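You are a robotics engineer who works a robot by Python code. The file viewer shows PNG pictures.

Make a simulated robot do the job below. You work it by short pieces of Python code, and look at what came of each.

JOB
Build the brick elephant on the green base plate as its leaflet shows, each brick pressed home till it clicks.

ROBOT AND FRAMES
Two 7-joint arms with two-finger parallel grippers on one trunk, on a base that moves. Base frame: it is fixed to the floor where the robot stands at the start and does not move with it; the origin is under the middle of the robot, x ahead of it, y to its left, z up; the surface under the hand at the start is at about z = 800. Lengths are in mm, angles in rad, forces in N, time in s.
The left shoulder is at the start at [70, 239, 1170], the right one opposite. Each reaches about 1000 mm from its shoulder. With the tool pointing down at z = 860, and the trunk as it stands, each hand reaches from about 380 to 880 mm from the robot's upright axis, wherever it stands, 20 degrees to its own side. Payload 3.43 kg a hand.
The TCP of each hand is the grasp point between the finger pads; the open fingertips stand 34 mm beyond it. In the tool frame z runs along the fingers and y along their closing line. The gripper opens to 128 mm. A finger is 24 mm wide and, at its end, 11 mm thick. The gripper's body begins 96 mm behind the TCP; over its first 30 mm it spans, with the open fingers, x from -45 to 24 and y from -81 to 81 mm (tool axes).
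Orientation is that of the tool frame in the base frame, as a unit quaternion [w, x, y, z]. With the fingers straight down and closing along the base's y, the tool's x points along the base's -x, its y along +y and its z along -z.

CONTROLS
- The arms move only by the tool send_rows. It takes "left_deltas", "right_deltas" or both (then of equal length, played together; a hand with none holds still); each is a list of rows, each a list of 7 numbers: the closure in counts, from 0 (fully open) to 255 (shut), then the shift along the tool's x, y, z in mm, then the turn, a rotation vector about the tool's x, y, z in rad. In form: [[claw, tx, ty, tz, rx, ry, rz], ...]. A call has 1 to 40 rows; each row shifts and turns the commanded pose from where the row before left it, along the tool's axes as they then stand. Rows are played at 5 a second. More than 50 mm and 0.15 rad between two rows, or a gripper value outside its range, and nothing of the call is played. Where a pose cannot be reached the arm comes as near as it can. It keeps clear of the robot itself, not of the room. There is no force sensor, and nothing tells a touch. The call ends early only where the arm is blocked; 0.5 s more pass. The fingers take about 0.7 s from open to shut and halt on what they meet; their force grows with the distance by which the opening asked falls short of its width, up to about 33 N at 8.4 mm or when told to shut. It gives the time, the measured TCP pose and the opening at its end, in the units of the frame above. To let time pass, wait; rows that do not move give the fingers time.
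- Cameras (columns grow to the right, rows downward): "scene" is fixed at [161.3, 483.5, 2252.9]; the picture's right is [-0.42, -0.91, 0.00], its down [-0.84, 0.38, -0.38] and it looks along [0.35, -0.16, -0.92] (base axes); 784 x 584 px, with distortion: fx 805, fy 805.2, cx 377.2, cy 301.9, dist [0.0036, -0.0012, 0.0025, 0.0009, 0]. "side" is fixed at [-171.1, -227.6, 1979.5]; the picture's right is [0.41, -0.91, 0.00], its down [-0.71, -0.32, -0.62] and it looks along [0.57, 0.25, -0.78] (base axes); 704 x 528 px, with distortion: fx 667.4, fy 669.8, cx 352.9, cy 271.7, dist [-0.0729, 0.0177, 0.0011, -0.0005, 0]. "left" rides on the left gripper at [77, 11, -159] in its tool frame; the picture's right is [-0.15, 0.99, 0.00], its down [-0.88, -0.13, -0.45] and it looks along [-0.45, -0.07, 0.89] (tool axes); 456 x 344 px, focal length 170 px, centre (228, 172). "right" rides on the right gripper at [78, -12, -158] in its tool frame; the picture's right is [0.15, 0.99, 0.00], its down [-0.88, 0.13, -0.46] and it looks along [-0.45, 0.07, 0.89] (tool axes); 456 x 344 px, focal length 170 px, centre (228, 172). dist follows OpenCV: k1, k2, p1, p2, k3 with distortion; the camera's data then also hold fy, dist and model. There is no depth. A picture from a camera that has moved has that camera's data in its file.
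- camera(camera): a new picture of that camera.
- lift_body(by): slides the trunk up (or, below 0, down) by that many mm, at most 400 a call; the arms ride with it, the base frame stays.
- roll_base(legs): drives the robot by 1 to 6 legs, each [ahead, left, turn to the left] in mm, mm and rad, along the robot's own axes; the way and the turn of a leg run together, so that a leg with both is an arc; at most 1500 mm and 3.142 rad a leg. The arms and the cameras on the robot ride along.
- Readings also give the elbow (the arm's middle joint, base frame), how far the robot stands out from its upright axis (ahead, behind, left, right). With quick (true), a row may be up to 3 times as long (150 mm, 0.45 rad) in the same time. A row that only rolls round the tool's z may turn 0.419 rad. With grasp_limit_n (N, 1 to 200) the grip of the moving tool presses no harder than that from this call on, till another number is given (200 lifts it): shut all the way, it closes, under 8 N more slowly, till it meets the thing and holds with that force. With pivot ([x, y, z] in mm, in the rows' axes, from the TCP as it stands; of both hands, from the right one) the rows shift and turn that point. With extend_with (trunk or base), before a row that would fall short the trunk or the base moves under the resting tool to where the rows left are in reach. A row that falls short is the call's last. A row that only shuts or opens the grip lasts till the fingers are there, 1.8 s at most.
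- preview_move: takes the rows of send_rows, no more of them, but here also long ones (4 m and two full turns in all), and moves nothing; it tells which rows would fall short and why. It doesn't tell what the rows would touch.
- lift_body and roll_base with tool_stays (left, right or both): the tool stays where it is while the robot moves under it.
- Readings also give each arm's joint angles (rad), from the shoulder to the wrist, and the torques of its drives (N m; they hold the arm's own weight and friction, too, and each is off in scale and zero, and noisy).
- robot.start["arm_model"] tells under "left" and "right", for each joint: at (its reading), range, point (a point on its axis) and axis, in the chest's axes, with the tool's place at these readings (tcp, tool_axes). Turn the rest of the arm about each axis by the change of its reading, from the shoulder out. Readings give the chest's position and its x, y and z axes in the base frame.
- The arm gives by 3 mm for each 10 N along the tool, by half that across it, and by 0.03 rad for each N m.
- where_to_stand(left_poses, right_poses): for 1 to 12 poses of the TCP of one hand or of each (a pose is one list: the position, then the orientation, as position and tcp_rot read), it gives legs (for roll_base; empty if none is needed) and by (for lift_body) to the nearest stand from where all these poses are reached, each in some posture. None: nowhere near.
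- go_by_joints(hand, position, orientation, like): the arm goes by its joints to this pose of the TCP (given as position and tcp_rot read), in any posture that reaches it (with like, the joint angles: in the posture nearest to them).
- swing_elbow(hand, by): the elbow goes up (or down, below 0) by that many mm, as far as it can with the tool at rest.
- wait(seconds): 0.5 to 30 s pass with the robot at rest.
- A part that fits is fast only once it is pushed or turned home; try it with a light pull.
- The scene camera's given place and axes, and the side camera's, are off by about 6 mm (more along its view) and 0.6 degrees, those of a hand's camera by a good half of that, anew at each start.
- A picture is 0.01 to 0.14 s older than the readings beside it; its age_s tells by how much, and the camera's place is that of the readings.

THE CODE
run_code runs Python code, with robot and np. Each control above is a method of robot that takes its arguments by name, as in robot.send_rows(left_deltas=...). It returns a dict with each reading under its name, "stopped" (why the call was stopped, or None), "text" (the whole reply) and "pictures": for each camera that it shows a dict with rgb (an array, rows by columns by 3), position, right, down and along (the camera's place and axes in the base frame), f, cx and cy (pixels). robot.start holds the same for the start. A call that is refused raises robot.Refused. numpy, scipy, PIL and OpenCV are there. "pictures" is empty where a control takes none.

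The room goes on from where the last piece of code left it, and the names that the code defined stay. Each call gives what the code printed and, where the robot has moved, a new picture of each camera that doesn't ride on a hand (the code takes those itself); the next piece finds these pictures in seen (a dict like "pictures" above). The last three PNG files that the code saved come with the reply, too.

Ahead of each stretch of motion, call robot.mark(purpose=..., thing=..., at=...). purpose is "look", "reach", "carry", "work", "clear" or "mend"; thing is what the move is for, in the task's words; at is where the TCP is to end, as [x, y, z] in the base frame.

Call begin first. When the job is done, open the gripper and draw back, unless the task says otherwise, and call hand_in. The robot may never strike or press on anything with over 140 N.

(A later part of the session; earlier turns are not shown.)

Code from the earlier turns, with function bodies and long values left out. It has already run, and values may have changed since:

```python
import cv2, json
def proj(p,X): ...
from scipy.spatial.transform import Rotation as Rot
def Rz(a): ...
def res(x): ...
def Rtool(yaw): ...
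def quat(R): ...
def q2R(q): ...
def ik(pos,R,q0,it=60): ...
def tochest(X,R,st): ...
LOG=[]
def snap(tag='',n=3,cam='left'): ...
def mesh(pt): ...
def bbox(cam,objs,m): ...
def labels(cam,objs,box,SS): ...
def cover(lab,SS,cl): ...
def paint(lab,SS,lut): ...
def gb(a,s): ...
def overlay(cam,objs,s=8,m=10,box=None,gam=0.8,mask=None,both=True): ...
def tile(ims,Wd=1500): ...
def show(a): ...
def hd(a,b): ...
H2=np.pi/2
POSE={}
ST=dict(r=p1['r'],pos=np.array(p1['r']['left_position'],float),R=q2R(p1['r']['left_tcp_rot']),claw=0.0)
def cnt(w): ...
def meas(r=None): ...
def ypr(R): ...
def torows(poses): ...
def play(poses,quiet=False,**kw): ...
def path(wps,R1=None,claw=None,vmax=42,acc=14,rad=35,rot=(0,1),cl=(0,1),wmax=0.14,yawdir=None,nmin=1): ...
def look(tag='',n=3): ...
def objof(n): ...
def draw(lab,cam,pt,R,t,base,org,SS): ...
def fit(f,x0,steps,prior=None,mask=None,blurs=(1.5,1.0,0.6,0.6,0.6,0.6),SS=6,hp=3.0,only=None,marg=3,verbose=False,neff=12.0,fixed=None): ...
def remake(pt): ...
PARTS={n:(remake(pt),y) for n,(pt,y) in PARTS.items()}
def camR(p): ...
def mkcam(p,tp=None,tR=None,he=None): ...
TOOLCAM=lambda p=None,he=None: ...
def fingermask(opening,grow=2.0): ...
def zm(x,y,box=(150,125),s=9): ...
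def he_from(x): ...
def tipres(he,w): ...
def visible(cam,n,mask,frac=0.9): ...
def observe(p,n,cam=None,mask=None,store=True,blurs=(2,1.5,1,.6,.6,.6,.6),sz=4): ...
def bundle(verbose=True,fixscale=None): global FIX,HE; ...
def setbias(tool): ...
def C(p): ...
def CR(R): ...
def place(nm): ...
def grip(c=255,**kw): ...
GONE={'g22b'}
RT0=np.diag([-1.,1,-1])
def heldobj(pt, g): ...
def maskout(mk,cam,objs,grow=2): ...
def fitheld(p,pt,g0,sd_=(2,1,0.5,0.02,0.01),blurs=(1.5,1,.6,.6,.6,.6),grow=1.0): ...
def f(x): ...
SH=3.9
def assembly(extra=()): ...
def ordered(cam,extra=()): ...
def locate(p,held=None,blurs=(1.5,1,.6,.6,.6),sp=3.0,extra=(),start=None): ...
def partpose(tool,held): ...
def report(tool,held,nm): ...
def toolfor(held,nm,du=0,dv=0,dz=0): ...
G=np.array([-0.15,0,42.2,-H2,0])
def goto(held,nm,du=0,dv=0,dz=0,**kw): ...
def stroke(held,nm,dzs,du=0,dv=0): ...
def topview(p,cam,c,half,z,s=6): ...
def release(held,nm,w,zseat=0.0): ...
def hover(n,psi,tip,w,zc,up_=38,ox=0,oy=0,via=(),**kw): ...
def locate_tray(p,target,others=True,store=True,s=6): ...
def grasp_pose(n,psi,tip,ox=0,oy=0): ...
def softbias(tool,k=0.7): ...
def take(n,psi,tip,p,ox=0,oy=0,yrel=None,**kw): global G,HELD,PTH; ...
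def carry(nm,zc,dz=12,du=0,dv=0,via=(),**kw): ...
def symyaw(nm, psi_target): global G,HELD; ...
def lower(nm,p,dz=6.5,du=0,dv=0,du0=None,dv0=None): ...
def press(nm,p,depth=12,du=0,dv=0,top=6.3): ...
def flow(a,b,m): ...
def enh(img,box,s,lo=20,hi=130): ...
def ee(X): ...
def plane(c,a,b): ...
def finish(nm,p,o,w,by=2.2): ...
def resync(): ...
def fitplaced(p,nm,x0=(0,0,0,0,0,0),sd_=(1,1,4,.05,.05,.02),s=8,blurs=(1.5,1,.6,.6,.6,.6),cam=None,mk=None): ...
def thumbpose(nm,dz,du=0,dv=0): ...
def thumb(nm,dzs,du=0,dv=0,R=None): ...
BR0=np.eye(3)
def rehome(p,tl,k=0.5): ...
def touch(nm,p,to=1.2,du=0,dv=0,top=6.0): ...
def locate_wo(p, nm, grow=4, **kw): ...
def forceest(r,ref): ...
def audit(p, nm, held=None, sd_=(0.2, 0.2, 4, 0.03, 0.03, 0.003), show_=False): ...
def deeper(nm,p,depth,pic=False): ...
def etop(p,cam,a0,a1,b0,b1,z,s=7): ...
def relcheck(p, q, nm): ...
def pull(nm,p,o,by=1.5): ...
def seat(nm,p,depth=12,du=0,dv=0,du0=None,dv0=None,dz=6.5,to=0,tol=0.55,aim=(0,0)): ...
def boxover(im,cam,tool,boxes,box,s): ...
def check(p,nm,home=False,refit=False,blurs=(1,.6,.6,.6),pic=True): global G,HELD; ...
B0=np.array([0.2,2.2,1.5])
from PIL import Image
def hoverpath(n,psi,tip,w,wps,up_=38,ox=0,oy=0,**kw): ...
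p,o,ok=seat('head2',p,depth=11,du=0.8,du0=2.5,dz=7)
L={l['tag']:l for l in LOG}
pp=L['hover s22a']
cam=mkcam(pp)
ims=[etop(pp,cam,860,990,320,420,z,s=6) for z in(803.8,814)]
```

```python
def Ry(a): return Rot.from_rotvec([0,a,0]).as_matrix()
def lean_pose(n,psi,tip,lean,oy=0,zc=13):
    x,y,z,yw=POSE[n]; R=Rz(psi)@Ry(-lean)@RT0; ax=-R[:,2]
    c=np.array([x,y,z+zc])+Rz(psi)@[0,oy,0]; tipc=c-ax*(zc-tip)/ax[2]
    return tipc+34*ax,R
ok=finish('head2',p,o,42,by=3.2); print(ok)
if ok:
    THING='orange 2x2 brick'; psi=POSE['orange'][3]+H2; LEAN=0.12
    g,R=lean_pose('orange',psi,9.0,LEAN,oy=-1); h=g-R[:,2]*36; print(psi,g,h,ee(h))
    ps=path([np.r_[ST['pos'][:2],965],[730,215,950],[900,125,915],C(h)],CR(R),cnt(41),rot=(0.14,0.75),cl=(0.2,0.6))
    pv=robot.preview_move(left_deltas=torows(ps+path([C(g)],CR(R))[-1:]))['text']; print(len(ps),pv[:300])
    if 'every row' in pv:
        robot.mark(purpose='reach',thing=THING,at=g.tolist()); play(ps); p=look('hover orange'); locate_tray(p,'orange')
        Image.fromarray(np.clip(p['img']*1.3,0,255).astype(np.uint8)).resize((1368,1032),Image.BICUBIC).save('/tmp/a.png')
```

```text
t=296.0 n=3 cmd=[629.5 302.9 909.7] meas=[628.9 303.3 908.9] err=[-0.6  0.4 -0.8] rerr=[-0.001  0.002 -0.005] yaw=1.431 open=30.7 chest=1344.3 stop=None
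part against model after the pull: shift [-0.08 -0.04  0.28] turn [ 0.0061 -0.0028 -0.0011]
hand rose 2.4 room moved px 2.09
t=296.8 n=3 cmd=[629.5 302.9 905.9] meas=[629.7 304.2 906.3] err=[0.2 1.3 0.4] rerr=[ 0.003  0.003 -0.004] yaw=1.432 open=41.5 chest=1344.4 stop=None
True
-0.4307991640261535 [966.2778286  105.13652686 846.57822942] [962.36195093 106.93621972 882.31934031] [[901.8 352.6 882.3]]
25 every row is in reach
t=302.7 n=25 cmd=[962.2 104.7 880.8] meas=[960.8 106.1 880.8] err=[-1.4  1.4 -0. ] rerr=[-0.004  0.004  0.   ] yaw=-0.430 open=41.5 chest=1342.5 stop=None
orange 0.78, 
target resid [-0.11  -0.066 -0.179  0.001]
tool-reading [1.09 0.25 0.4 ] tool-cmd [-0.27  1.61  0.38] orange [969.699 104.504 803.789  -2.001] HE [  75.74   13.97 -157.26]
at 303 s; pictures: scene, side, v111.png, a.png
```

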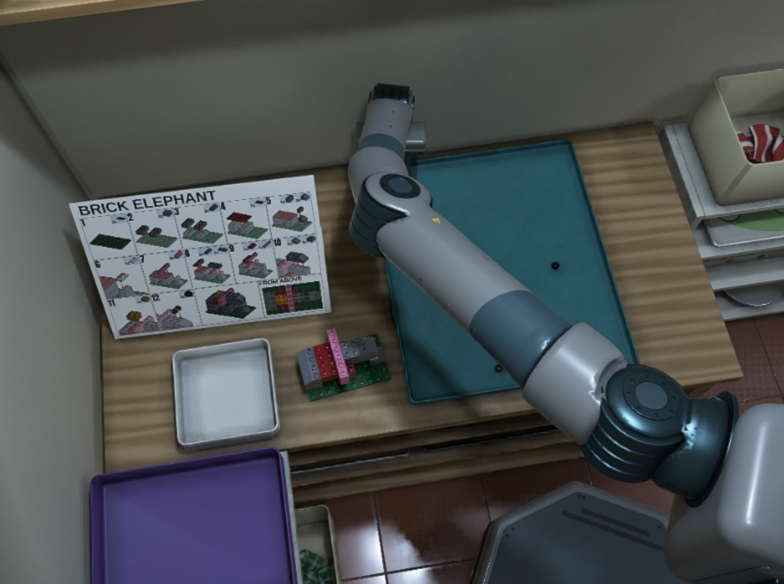

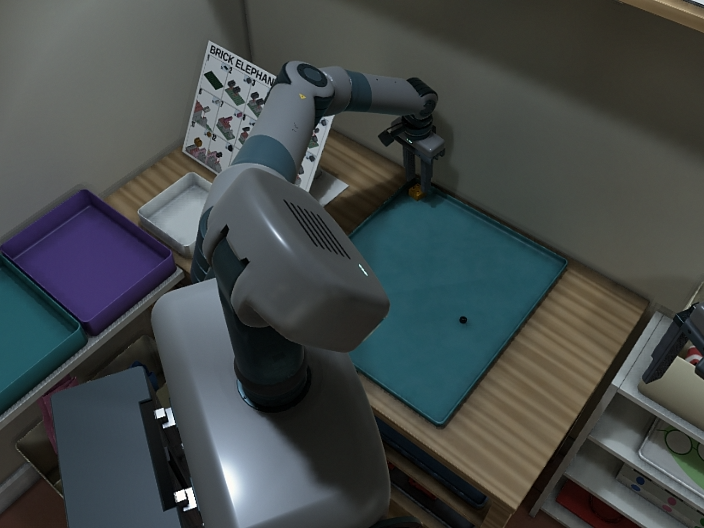

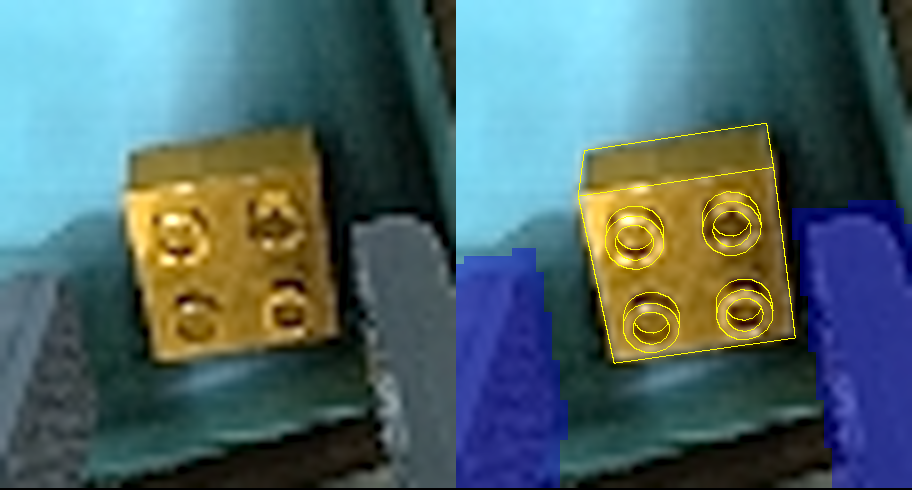

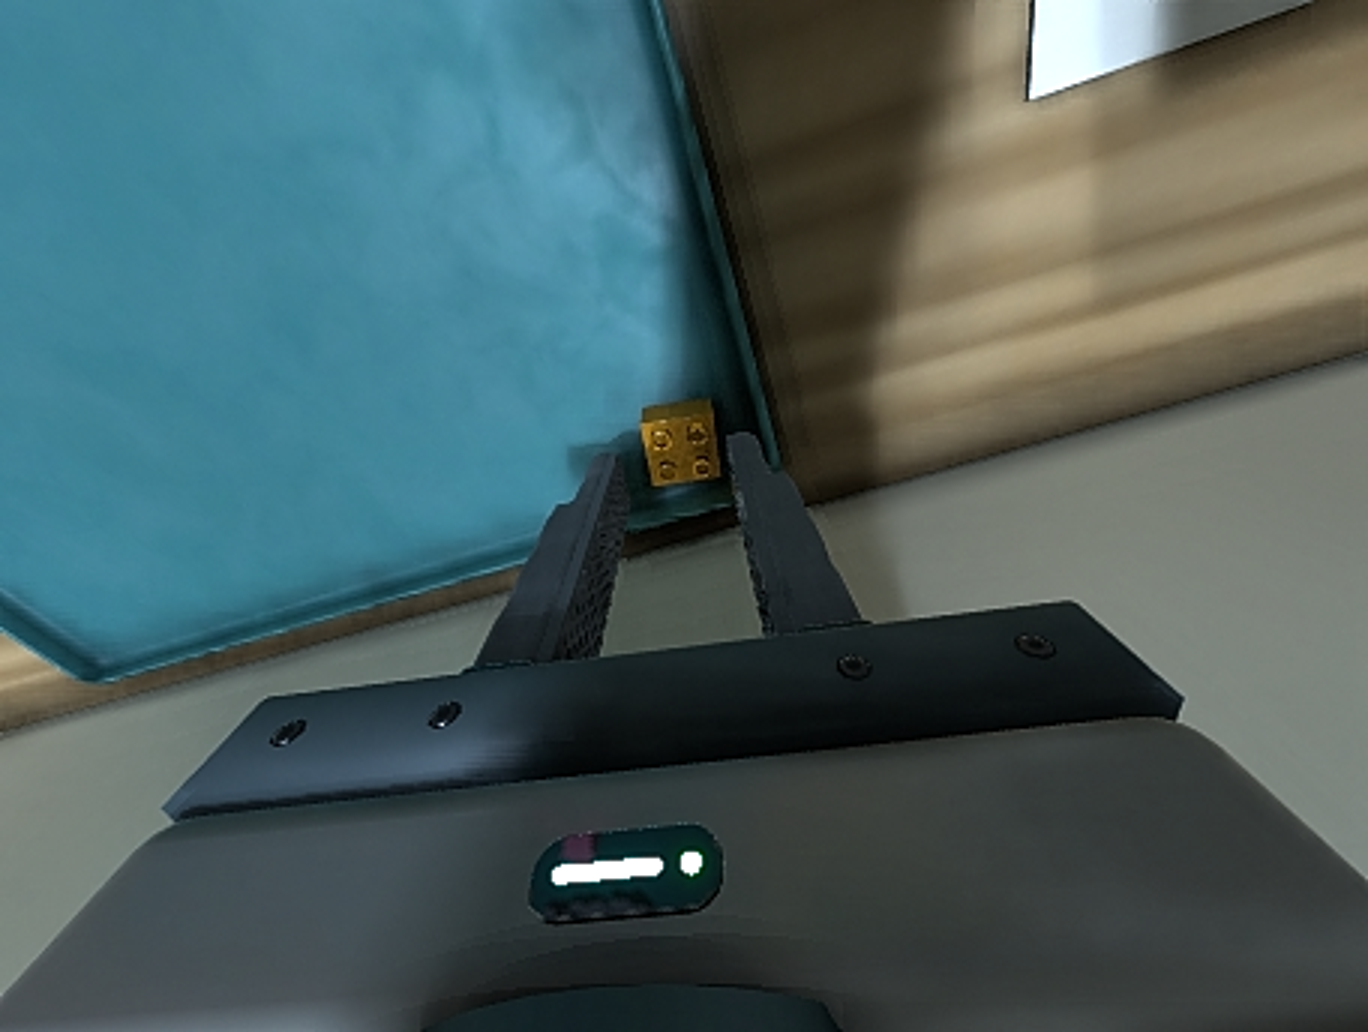

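```python
psi=POSE['orange'][3]+H2
softbias(p['tool']); g,R=lean_pose('orange',psi,9.2,LEAN,oy=-0.5); PTH=PARTS['orange'][0]
play(path([C(g-R[:,2]*22),C(g)],CR(R),vmax=16,acc=7,rot=(0,0.5)))
grip(); GONE.add('orange'); q=look('gripped orange'); tl=meas(q['r']); print('tool-target',np.round(tl[0]-g,2))
Ru=tl[1]@RT0; top=POSE['orange'][:3]+[0,0,19.2]; d=Ru.T@(top-tl[0]); rv=Rot.from_matrix(Ru.T@Rz(psi)).as_rotvec(); print(rv)
g0=[d[0],0,19.2-d[2],-H2,rv[1]]
G,sg,r2,im=fitheld(q,PTH,g0,sd_=(0.8,0.4,0.3,0.01,0.003)); print('held',np.round(g0,3),'->',np.round(G,3),np.round(sg,2),round(r2,2)); HELD=heldobj(PTH,G); show(im)
```

```text
t=304.3 n=5 cmd=[966.3 103.8 846. ] meas=[966.4 104.8 846.6] err=[0.1 1.  0.6] rerr=[-0.003  0.002 -0.002] yaw=-0.432 open=41.5 chest=1342.5 stop=None
t=305.1 n=1 cmd=[966.3 103.8 846. ] meas=[966.7 105.3 846.7] err=[0.4 1.5 0.7] rerr=[-0.007  0.003  0.   ] yaw=-0.430 open=30.5 chest=1342.5 stop=None
tool-target [ 0.49 -0.26 -0.04]
[ 0.00649372  0.12025366 -0.00027431]
held [ 0.192  0.    43.103 -1.571  0.12 ] -> [ 1.031  0.099 43.21  -1.569  0.12 ] [0.16 0.15 0.28 0.01 0.  ] 0.59
at 305 s; pictures: scene, side, v112.png
```

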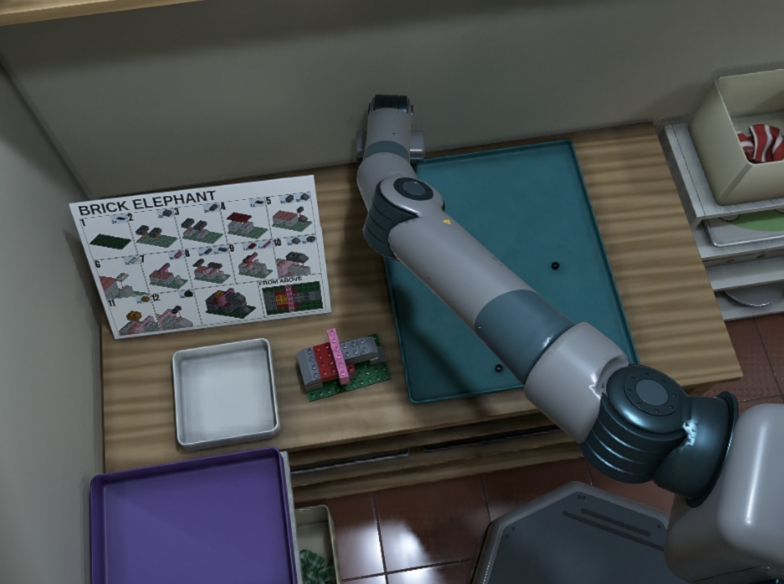

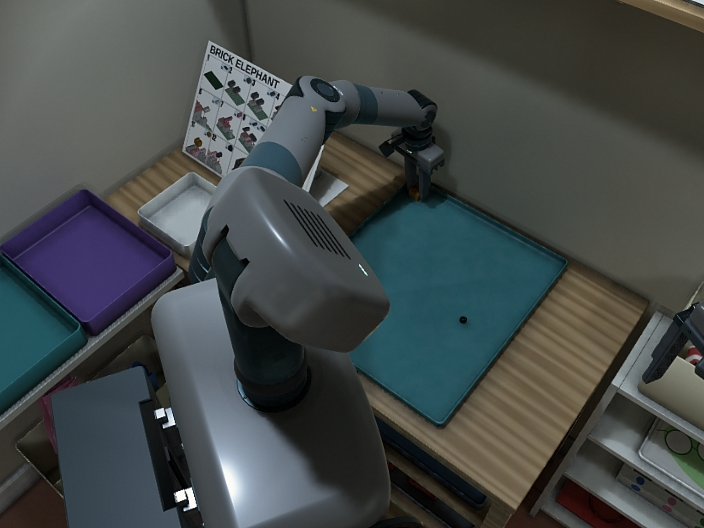

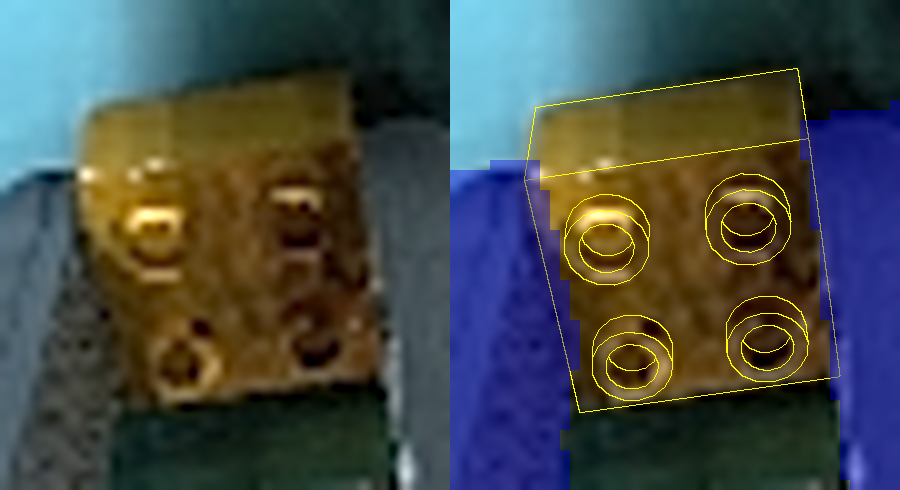

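```python
symyaw('orange',-1.70); ST['b']=B0.copy(); ST['bR']=BR0
tp,R=toolfor(HELD,'orange',-5,0,14); print(tp,np.round(R,3))
ps=path([ST['pos']-ST['R'][:,2]*55,[890,130,930],[730,215,958],C([*tp[:2],960]),C(tp)],CR(R),rot=(0.28,0.85))
pv=robot.preview_move(left_deltas=torows(ps))['text']; print(len(ps),pv[:300]); print(np.round([a[0] for a in ps])[-8:])
if 'every row' in pv:
    robot.mark(purpose='carry',thing=THING,at=toolfor(HELD,'orange')[0].tolist()); play(ps); p=look('over orange'); o=check(p,'orange',home=True,refit=True)
```

```text
[641.22500676 391.27627104 925.9043443 ] [[ 0.132  0.991 -0.016]
 [ 0.984 -0.133 -0.118]
 [-0.119  0.    -0.993]]
19 every row is in reach
[[713. 249. 958.]
 [697. 279. 958.]
 [682. 308. 958.]
 [667. 338. 958.]
 [652. 367. 958.]
 [641. 388. 946.]
 [641. 389. 930.]
 [641. 389. 924.]]
t=309.6 n=19 cmd=[641.  389.1 924.4] meas=[642.  389.7 925.4] err=[1.  0.6 1. ] rerr=[ 0.002 -0.001  0.001] yaw=-1.703 open=30.5 chest=1345.8 stop=None
held now [ 0.834  0.052 43.214  0.001  0.12 ] [0.12 0.09 0.05 0.   0.  ] 0.57
locate: tool-reading [-1.27  0.67  0.17] [-0.0003  0.0001  0.0029] sd [0.14 0.21 0.27] r2 0.74 last [0.04 0.1  0.1 ]
plate moved [0.76 0.13] -0.0029
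orange off (u,v,z) [-4.3  -0.37 13.64] tilt u,v, yaw [0.0006 0.0017 0.0042]
tool-cmd [0.59 1.41 1.17]
at 310 s; pictures: scene, side, v113.png
```

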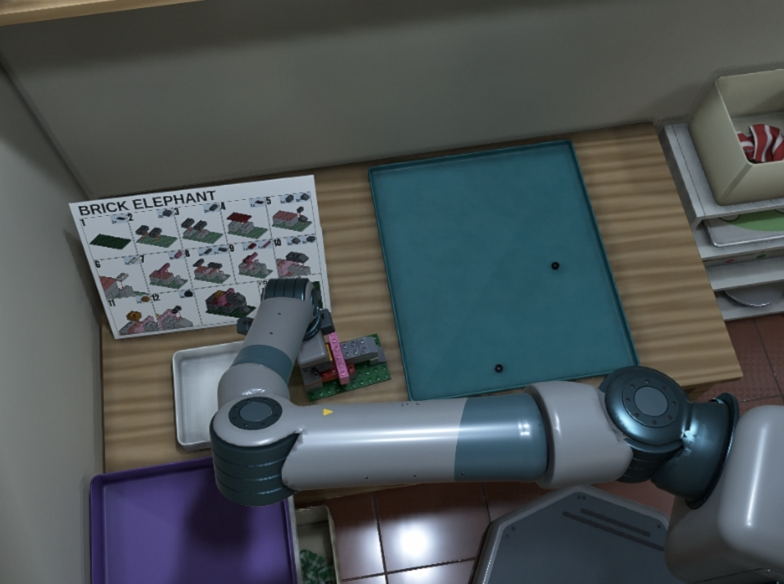

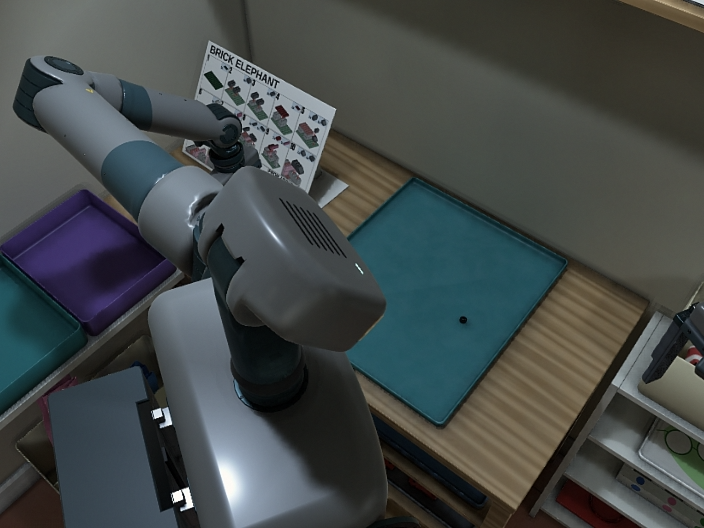

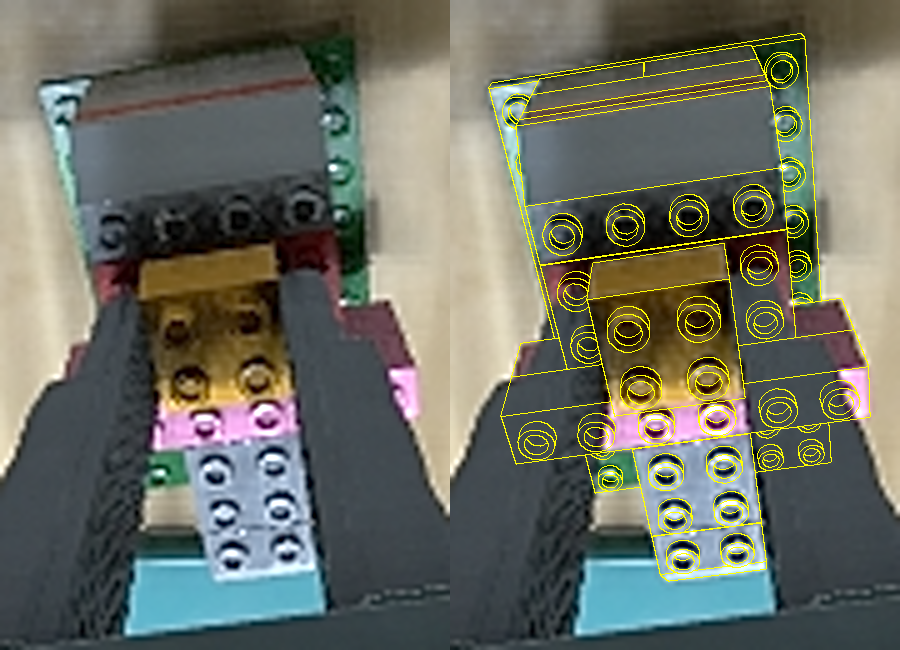

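```python
p,o,ok=seat('orange',p,depth=11,du=-0.8,du0=-2.3,dz=7); print(ok)
if ok: relcheck(LOG[-2],LOG[-1],'orange')
```

```text
t=310.8 n=3 cmd=[641.  385.5 917.7] meas=[641.6 386.7 919.8] err=[0.6 1.2 2.1] rerr=[0.004 0.    0.003] yaw=-1.704 open=30.5 chest=1345.8 stop=None
locate: tool-reading [ 0.18  0.33 -0.46] [-0.0002 -0.      0.0014] sd [0.13 0.2  0.26] r2 0.74 last [ 0.01 -0.   -0.  ]
orange off (u,v,z) [-0.96  0.21  7.39] tilt u,v, yaw [-0.0007  0.0031  0.004 ]
tool-cmd [0.77 1.49 1.61]
t=312.1 n=5 cmd=[640.7 384.8 910.3] meas=[640.4 385.4 913.9] err=[-0.3  0.6  3.6] rerr=[ 0.004 -0.    -0.001] yaw=-1.710 open=30.5 chest=1345.7 stop=None
[-3.73, 5.54, 5.39, 0.29, 0.02, -0.03, -0.03]
held now [ 0.843  0.037 43.217  0.001  0.119] [0.14 0.09 0.05 0.   0.  ] 0.48
locate: tool-reading [0.98 0.1  0.55] [-0.0006 -0.      0.002 ] sd [0.12 0.2  0.25] r2 0.74 last [0.01 0.02 0.02]
orange off (u,v,z) [ 0.64 -0.01  2.51] tilt u,v, yaw [-0.0003  0.0024 -0.0019]
tool-cmd [0.7  0.75 4.13]
off on the studs
False
at 312 s; pictures: scene, side
```

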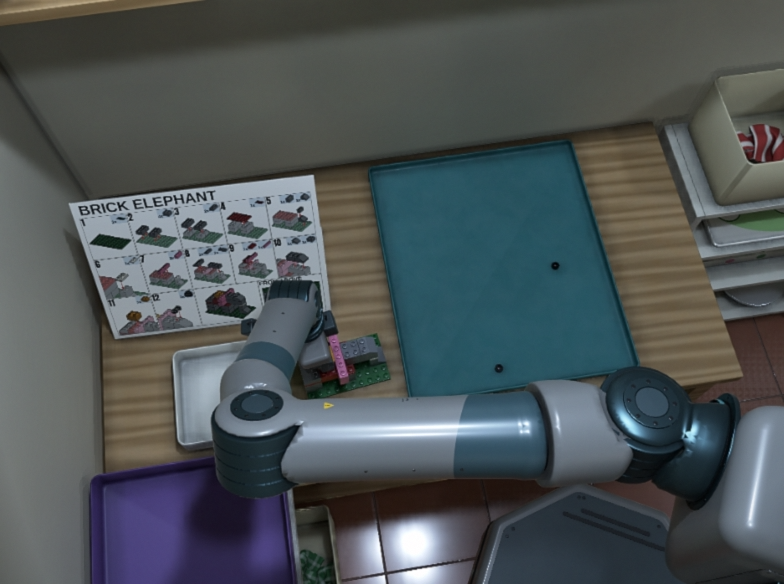

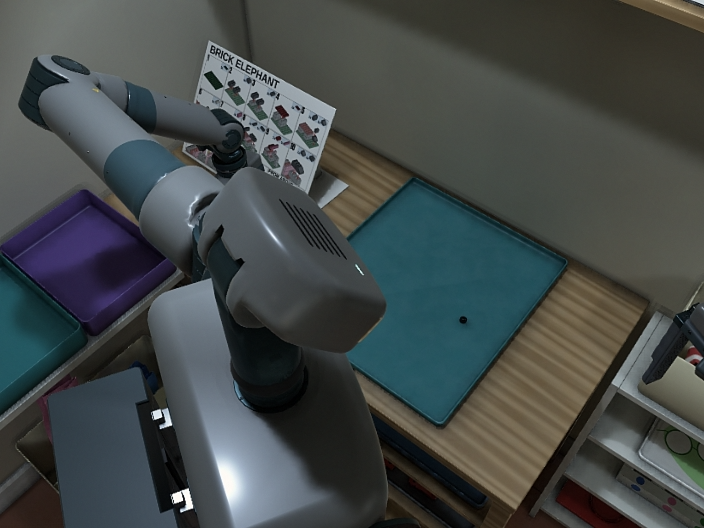

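```python
p,o=deeper('orange',p,11,pic=True); relcheck(LOG[-2],LOG[-1],'orange')
```

```text
t=313.3 n=4 cmd=[640.7 384.8 899.3] meas=[640.7 385.3 911.8] err=[ 0.   0.5 12.5] rerr=[ 0.003 -0.001 -0.001] yaw=-1.710 open=30.5 chest=1344.9 stop=None
[-4.5, 1.74, 0.9, -0.14, -0.12, 0.04, -0.03] 30.5
held now [ 0.787  0.041 43.22   0.     0.119] [0.14 0.09 0.05 0.   0.  ] 0.45
locate: tool-reading [0.66 0.49 0.01] [-0.0001 -0.0001  0.0023] sd [0.12 0.19 0.24] r2 0.75 last [0.01 0.01 0.02]
orange off (u,v,z) [ 0.34  0.   -0.14] tilt u,v, yaw [ 0.0012  0.0015 -0.0021]
tool-cmd [ 0.67  1.04 12.48]
part against model after the pull: shift [ 0.    0.06 -2.84] turn [ 0.0004 -0.0014  0.0002]
at 313 s; pictures: scene, side, v114.png
```

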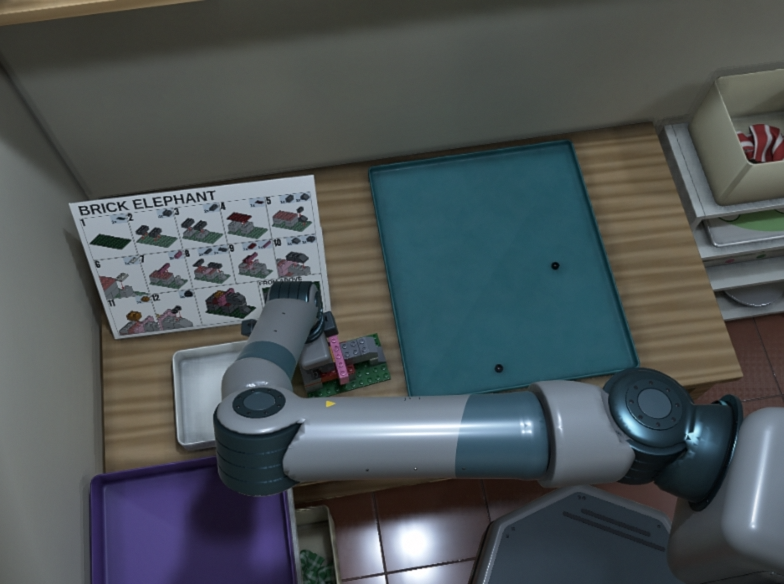

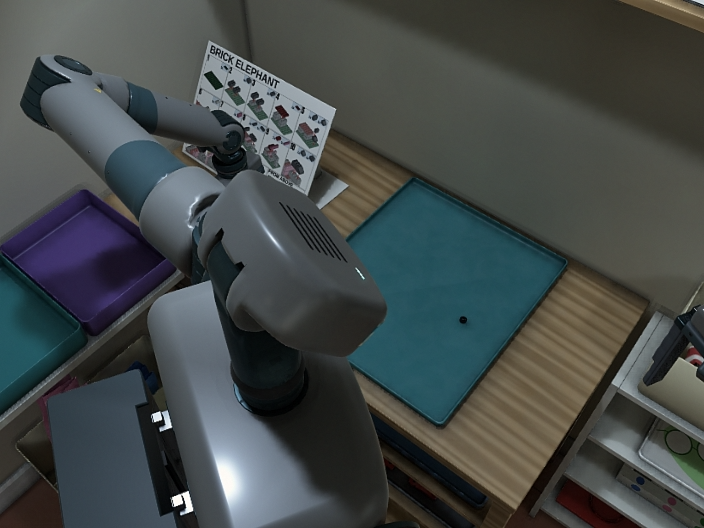

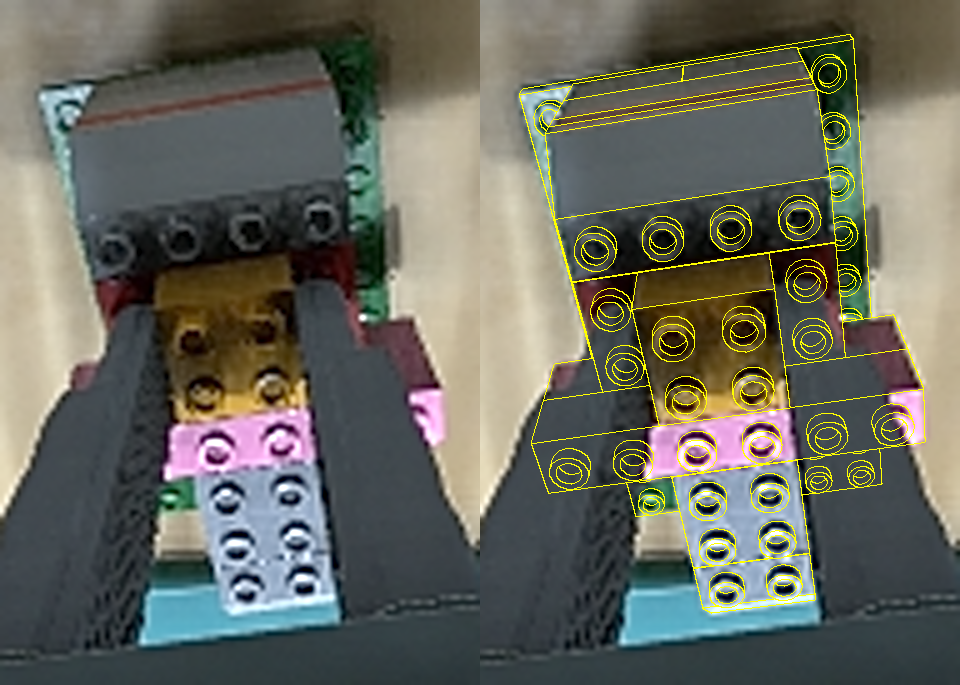

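```python
pr=snap('right',5,cam='right')
im=np.clip(pr['img']*1.2,0,255).astype(np.uint8); Image.fromarray(im).resize((1368,1032),Image.BICUBIC).save('/tmp/a.png')
print(PARTS['blkA'][0],SH)
L={l['tag']:l for l in LOG}
c=TOOLCAM(); pp=L['hover redbr']; w=pp['r']['left_opening']/2
ims=[]
for s in(-1,1):
    # rectified view of the pad's inner face (tool x across, tool z down)
    X,Z=np.meshgrid(np.arange(-22,22,0.1),np.arange(0,46,0.1)); V=np.c_[X.ravel(),np.full(X.size,s*w),Z.ravel()]
    uv=proj(c,V).astype(np.float32).reshape(*X.shape,2); im=cv2.remap(pp['img'],uv[...,0],uv[...,1],cv2.INTER_CUBIC)
    im=(np.clip(im/120,0,1)**0.7*255).astype(np.uint8); im[340,::3]=(255,255,0); im[::3,100]=(255,255,0); im[::3,340]=(255,255,0); ims.append(im)
show(np.hstack(ims))
```

```text
{'nx': 1, 'ny': 1, 'h': 6.4, 'kind': 'round', 'a': 7.9, 'b': 7.9, 'planes': (array([[ 1.,  0.,  0.],
       [-1.,  0.,  0.],
       [ 0.,  1.,  0.],
       [ 0., -1.,  0.],
       [ 0.,  0.,  1.],
       [ 0.,  0., -1.]]), array([7.9, 7.9, 7.9, 7.9, 6.4, 0. ])), 'studs': [(0.0, 0.0)]} 3.9
at 313 s; pictures: a.png, v115.png
```

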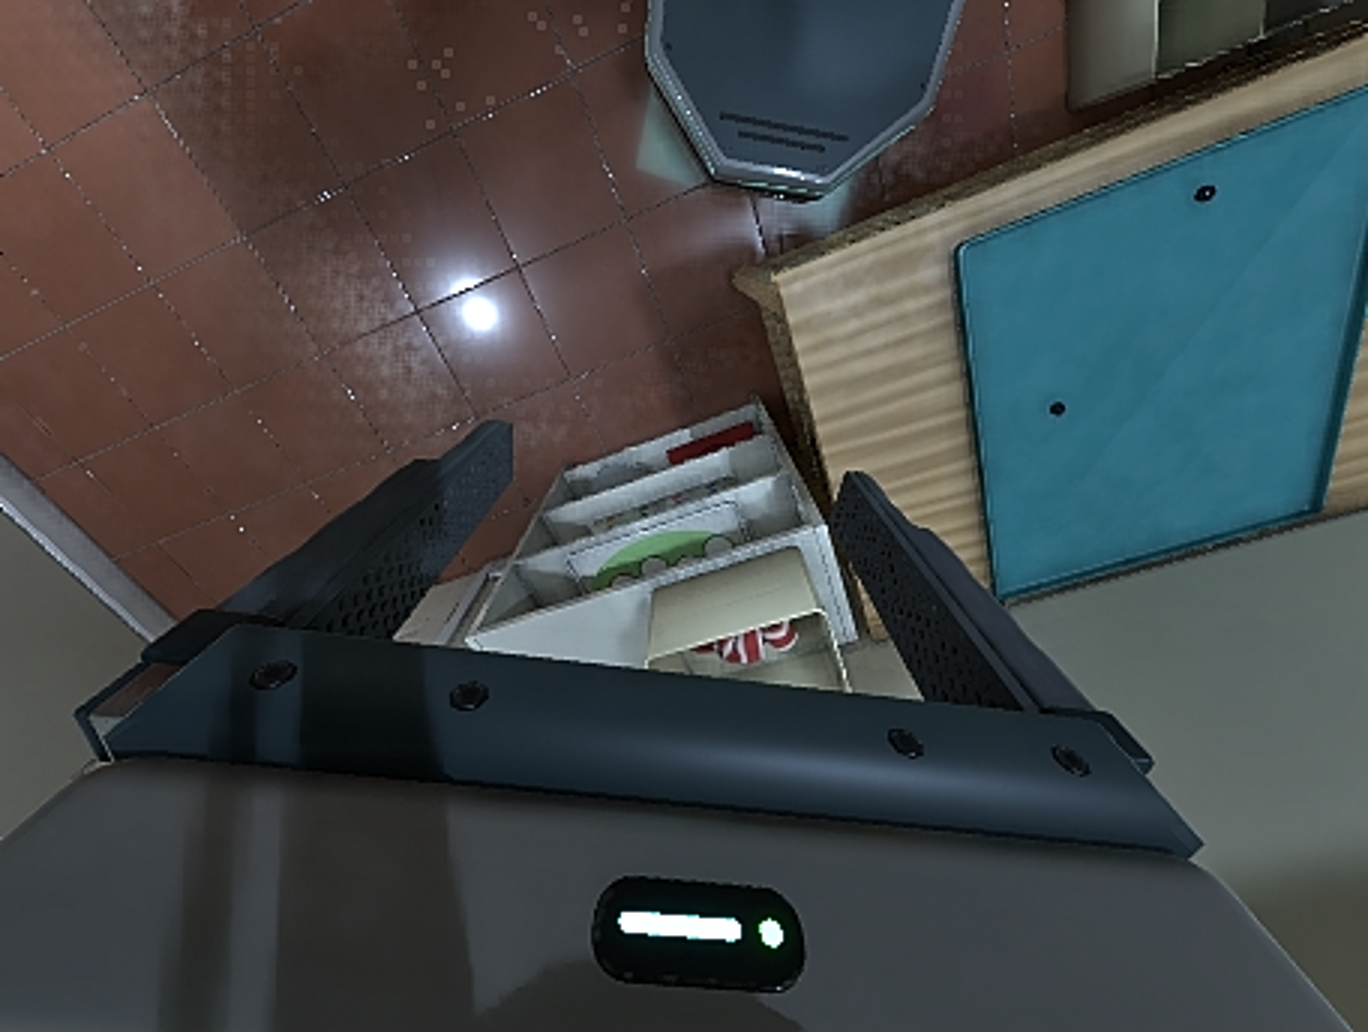

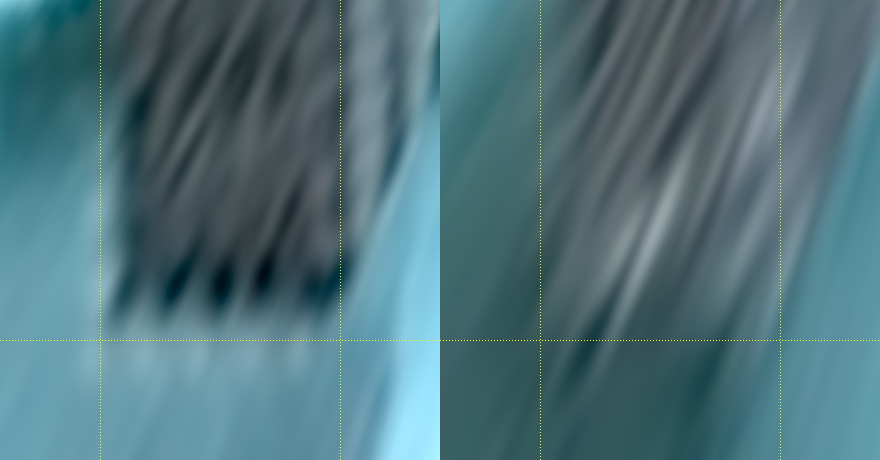

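```python
ok=finish('orange',p,o,42,by=3.2); print(ok)
if ok:
    THING='black round plate (eye)'; psi=POSE['base'][3]+H2; print(psi)
    g,R=grasp_pose('blkA',psi,7.9,ox=5)
    ps=path([np.r_[ST['pos'][:2],972],[610,230,955],C(g+[8,15,52]),C(g+[0,0,38]),C(g+[0,0,16])],CR(R),cnt(14),rot=(0.17,0.85),cl=(0.2,0.6))
    pv=robot.preview_move(left_deltas=torows(ps))['text']; print(len(ps),pv[:300]); print(np.round([a[0] for a in ps]))
    if 'every row' in pv:
        robot.mark(purpose='reach',thing=THING,at=g.tolist()); play(ps); p=look('hover blkA',5)
        cam=mkcam(p); show(overlay(cam,[objof('blkA')] ,s=14,m=14,mask=fingermask(p['r']['left_opening'],1.0)))
```

```text
t=314.5 n=3 cmd=[640.7 384.8 913.4] meas=[641.4 384.8 915.1] err=[0.7 0.  1.7] rerr=[ 0.006  0.001 -0.002] yaw=-1.711 open=30.5 chest=1341.8 stop=None
part against model after the pull: shift [-0.   -0.13 -0.16] turn [-0.0003 -0.0005 -0.0002]
hand rose 3.3 room moved px 1.71
t=315.3 n=3 cmd=[640.7 384.8 909.6] meas=[640.7 385.7 910.4] err=[0.  0.9 0.8] rerr=[ 0.004  0.003 -0.002] yaw=-1.711 open=42.2 chest=1341.9 stop=None
True
-0.1344750589346808
20 every row is in reach
[[641. 385. 914.]
 [641. 385. 926.]
 [641. 384. 946.]
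 [638. 372. 966.]
 [633. 348. 968.]
 [629. 324. 965.]
 [624. 300. 963.]
 [619. 276. 960.]
 [614. 252. 957.]
 [606. 230. 952.]
 [596. 208. 945.]
 [584. 189. 937.]
 [572. 169. 928.]
 [559. 150. 920.]
 [547. 130. 911.]
 [535. 111. 903.]
 [523.  92. 892.]
 [517.  81. 877.]
 [517.  81. 864.]
 [517.  81. 860.]]
t=320.0 n=20 cmd=[517.2  80.8 860.2] meas=[518.5  82.3 861.4] err=[1.3 1.5 1.2] rerr=[ 0.     0.002 -0.002] yaw=-0.136 open=14.5 chest=1345.9 stop=None
at 320 s; pictures: scene, side, v116.png
```

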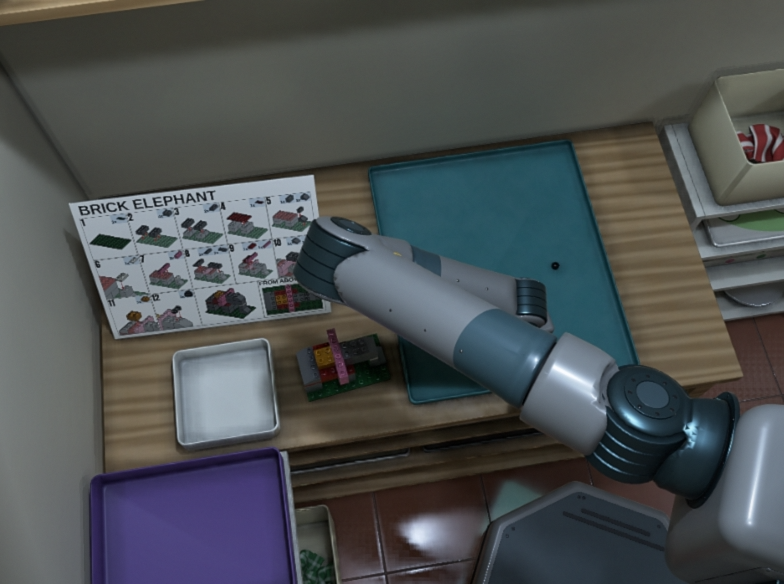

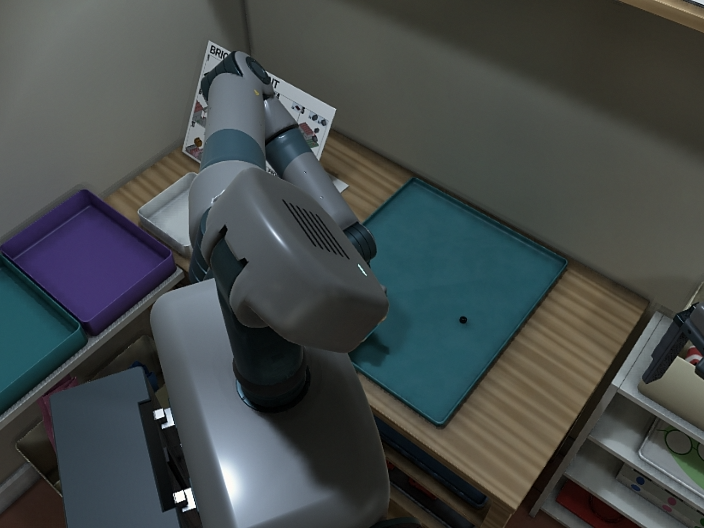

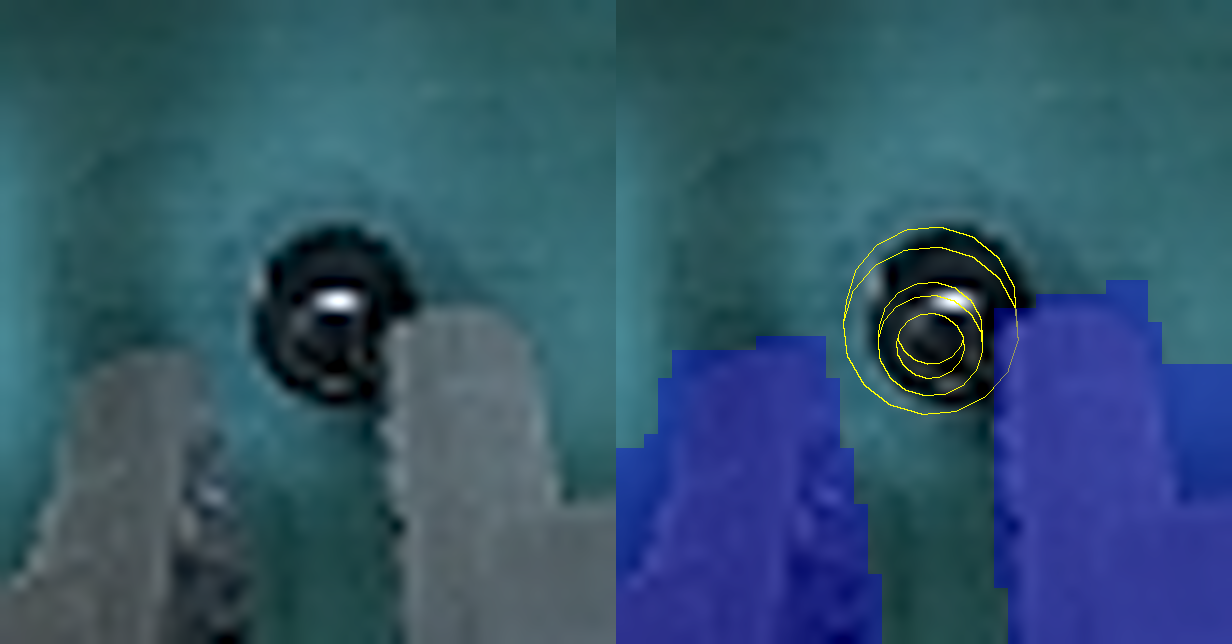

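```python
def fitround(p,n,show_=True):
    cam=mkcam(p,*meas(p['r'])); pt=PARTS[n][0]; mk=fingermask(p['r']['left_opening'],0.8); t0=POSE[n][:3]
    f=lambda x:(cam,[(pt,np.eye(3),t0+[x[0],x[1],0])])
    x,cv,inf=fit(f,np.zeros(2),[.3,.3],prior=(np.zeros(2),[3,3]),mask=mk,blurs=(2,1.5,1,.6,.6,.6,.6),SS=8)
    print(n,'seen-expected',np.round(x,2),'sd',np.round(np.sqrt(np.diag(cv)),2),'r2',round(inf['r2'],2))
    tp,tR=meas(p['r']); p['tool']=(tp-[x[0],x[1],0],tR); print('tool-cmd',np.round(p['tool'][0]-ST['pos'],2))
    if show_: show(overlay(*f(x),s=16,m=10,mask=mk))
    return x
x=fitround(p,'blkA'); print(POSE['blkA'])
for tag in('hover g22a','gripped g22a','hover p6'):
    pp=L[tag]; t=pp.get('tool'); 
    try: fitround(dict(pp),'blkA',False)
    except Exception as e: print(tag,e)
```

```text
blkA seen-expected [0.76 2.04] sd [0.22 0.22] r2 0.82
tool-cmd [ 0.51 -0.52  1.21]
[512.47567006  83.65007087 803.789111     0.00258726]
blkA seen-expected [-1.44 -0.34] sd [0.31 0.23] r2 0.79
tool-cmd [-22.59 -39.94  15.91]
blkA seen-expected [-0.53  0.51] sd [0.28 0.25] r2 0.68
tool-cmd [-25.   -39.69 -16.49]
blkA seen-expected [0.84 0.31] sd [0.1  0.11] r2 0.8
tool-cmd [164.53  50.91  22.21]
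at 320 s; pictures: v117.png
```

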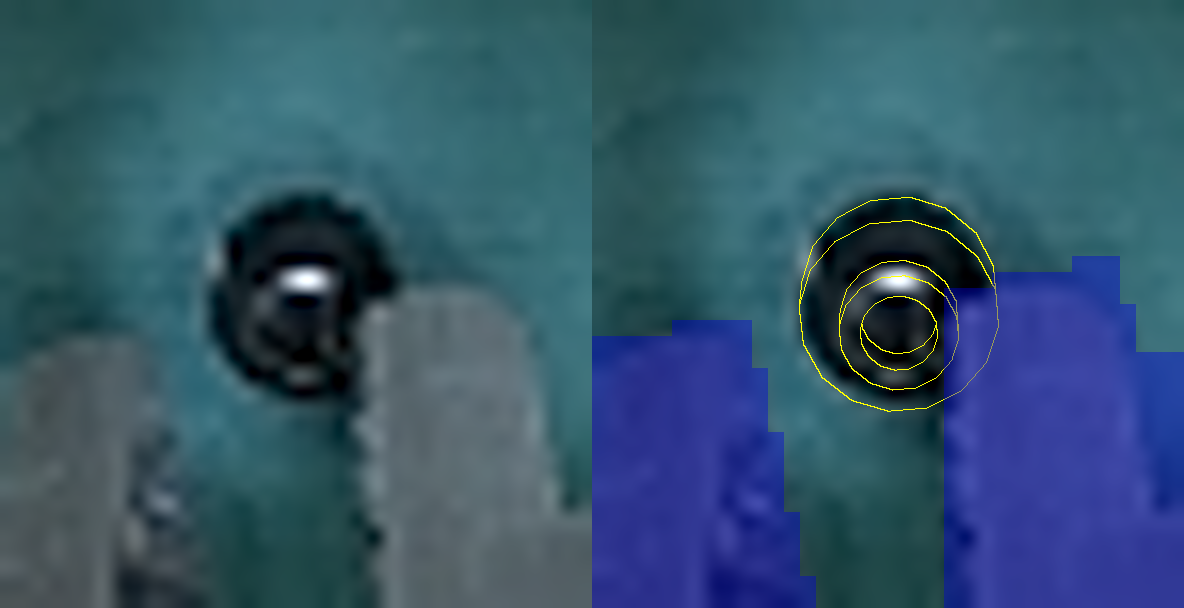

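```python
softbias(p['tool'],1.0); g,R=grasp_pose('blkA',psi,8.1,ox=5); print(ST['b'])
play([(C(g+[0,0,d]),CR(R),ST['claw']) for d in(12,7,3,0.8,0)])
p=look('at blkA',5); x=fitround(p,'blkA'); print('tool-target (tool axes)',np.round(Rz(-psi)@(p['tool'][0]-g),2), ST['r']['left_joint torques'])
```

```text
[ 0.50768933 -0.52454223  1.210889  ]
t=321.8 n=5 cmd=[516.9  83.5 844.7] meas=[517.1  84.7 846.6] err=[0.2 1.2 1.9] rerr=[ 0.     0.002 -0.002] yaw=-0.136 open=14.5 chest=1345.9 stop=None
blkA seen-expected [1.13 0.76] sd [0.21 0.21] r2 0.66
tool-cmd [-0.96  0.44  1.92]
tool-target (tool axes) [-1.58  0.76  0.71] [8.08, 8.61, 5.08, 6.08, -0.05, -0.1, 0.08]
at 322 s; pictures: scene, side, v118.png
```

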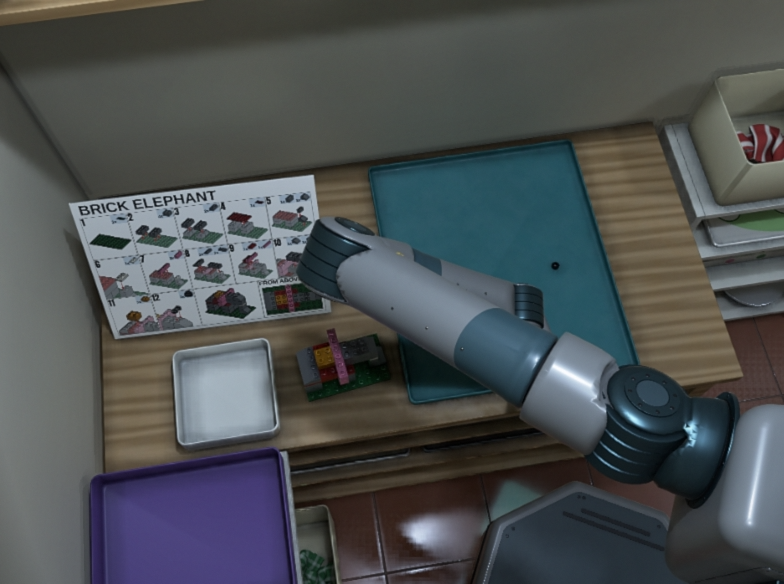

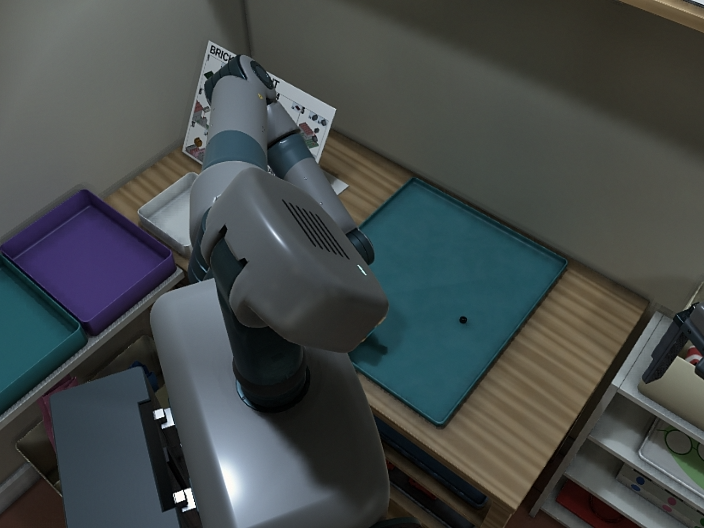

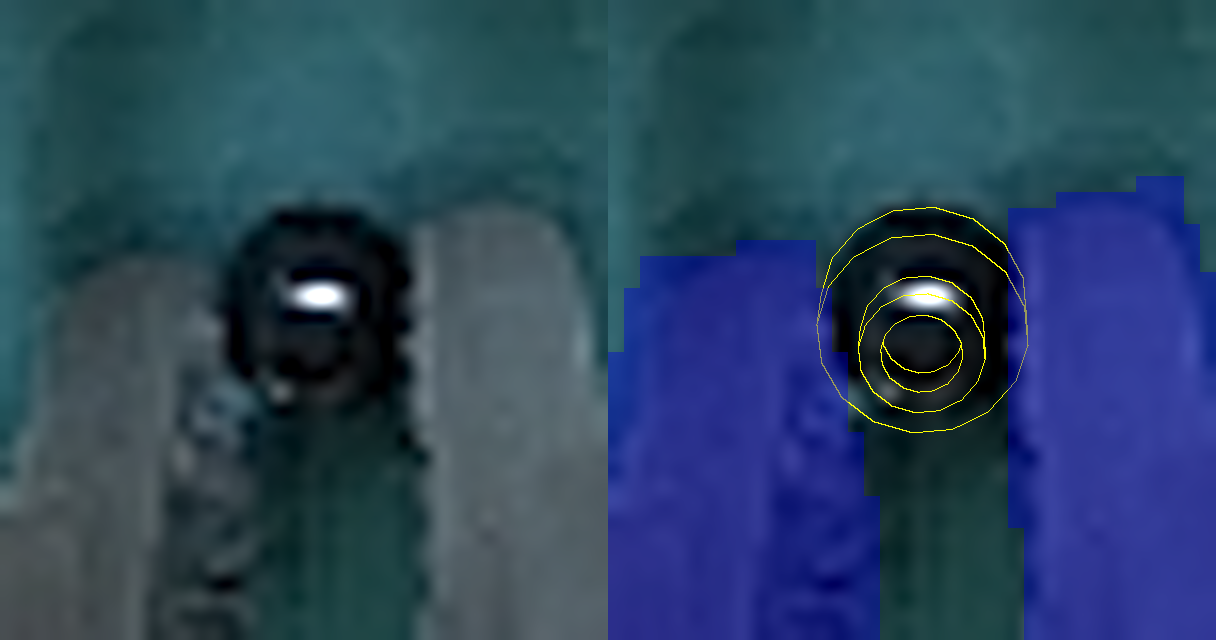

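```python
grip(255,grasp_limit_n=22); q=look('gripped blkA',5); print(q['r']['left_opening'],q['r']['left_joint torques'])
PTH=PARTS['blkA'][0]; d=Rz(-psi)@(POSE['blkA'][:3]-p['tool'][0]); g0=[d[0],0.05,42.7,-H2,0]
G,sg,r2,im=fitheld(q,PTH,g0,sd_=(0.7,0.1,0.05,0.0001,0.003),grow=0.6); print('held',np.round(g0,3),'->',np.round(G,3),np.round(sg,2),round(r2,2)); HELD=heldobj(PTH,G); show(im)
```

```text
t=322.4 n=1 cmd=[516.9  83.5 844.7] meas=[518.8  83.3 845.4] err=[ 1.9 -0.2  0.7] rerr=[-0.002  0.005 -0.002] yaw=-0.136 open=8.7 chest=1345.9 stop=None
8.7 [8.48, 7.96, 5.46, 5.62, 0.09, -0.15, 0.09]
held [-3.419  0.05  42.7   -1.571  0.   ] -> [-3.168  0.05  42.7   -1.571  0.   ] [0.26 0.1  0.05 0.   0.  ] 0.59
at 322 s; pictures: scene, side, v119.png
```

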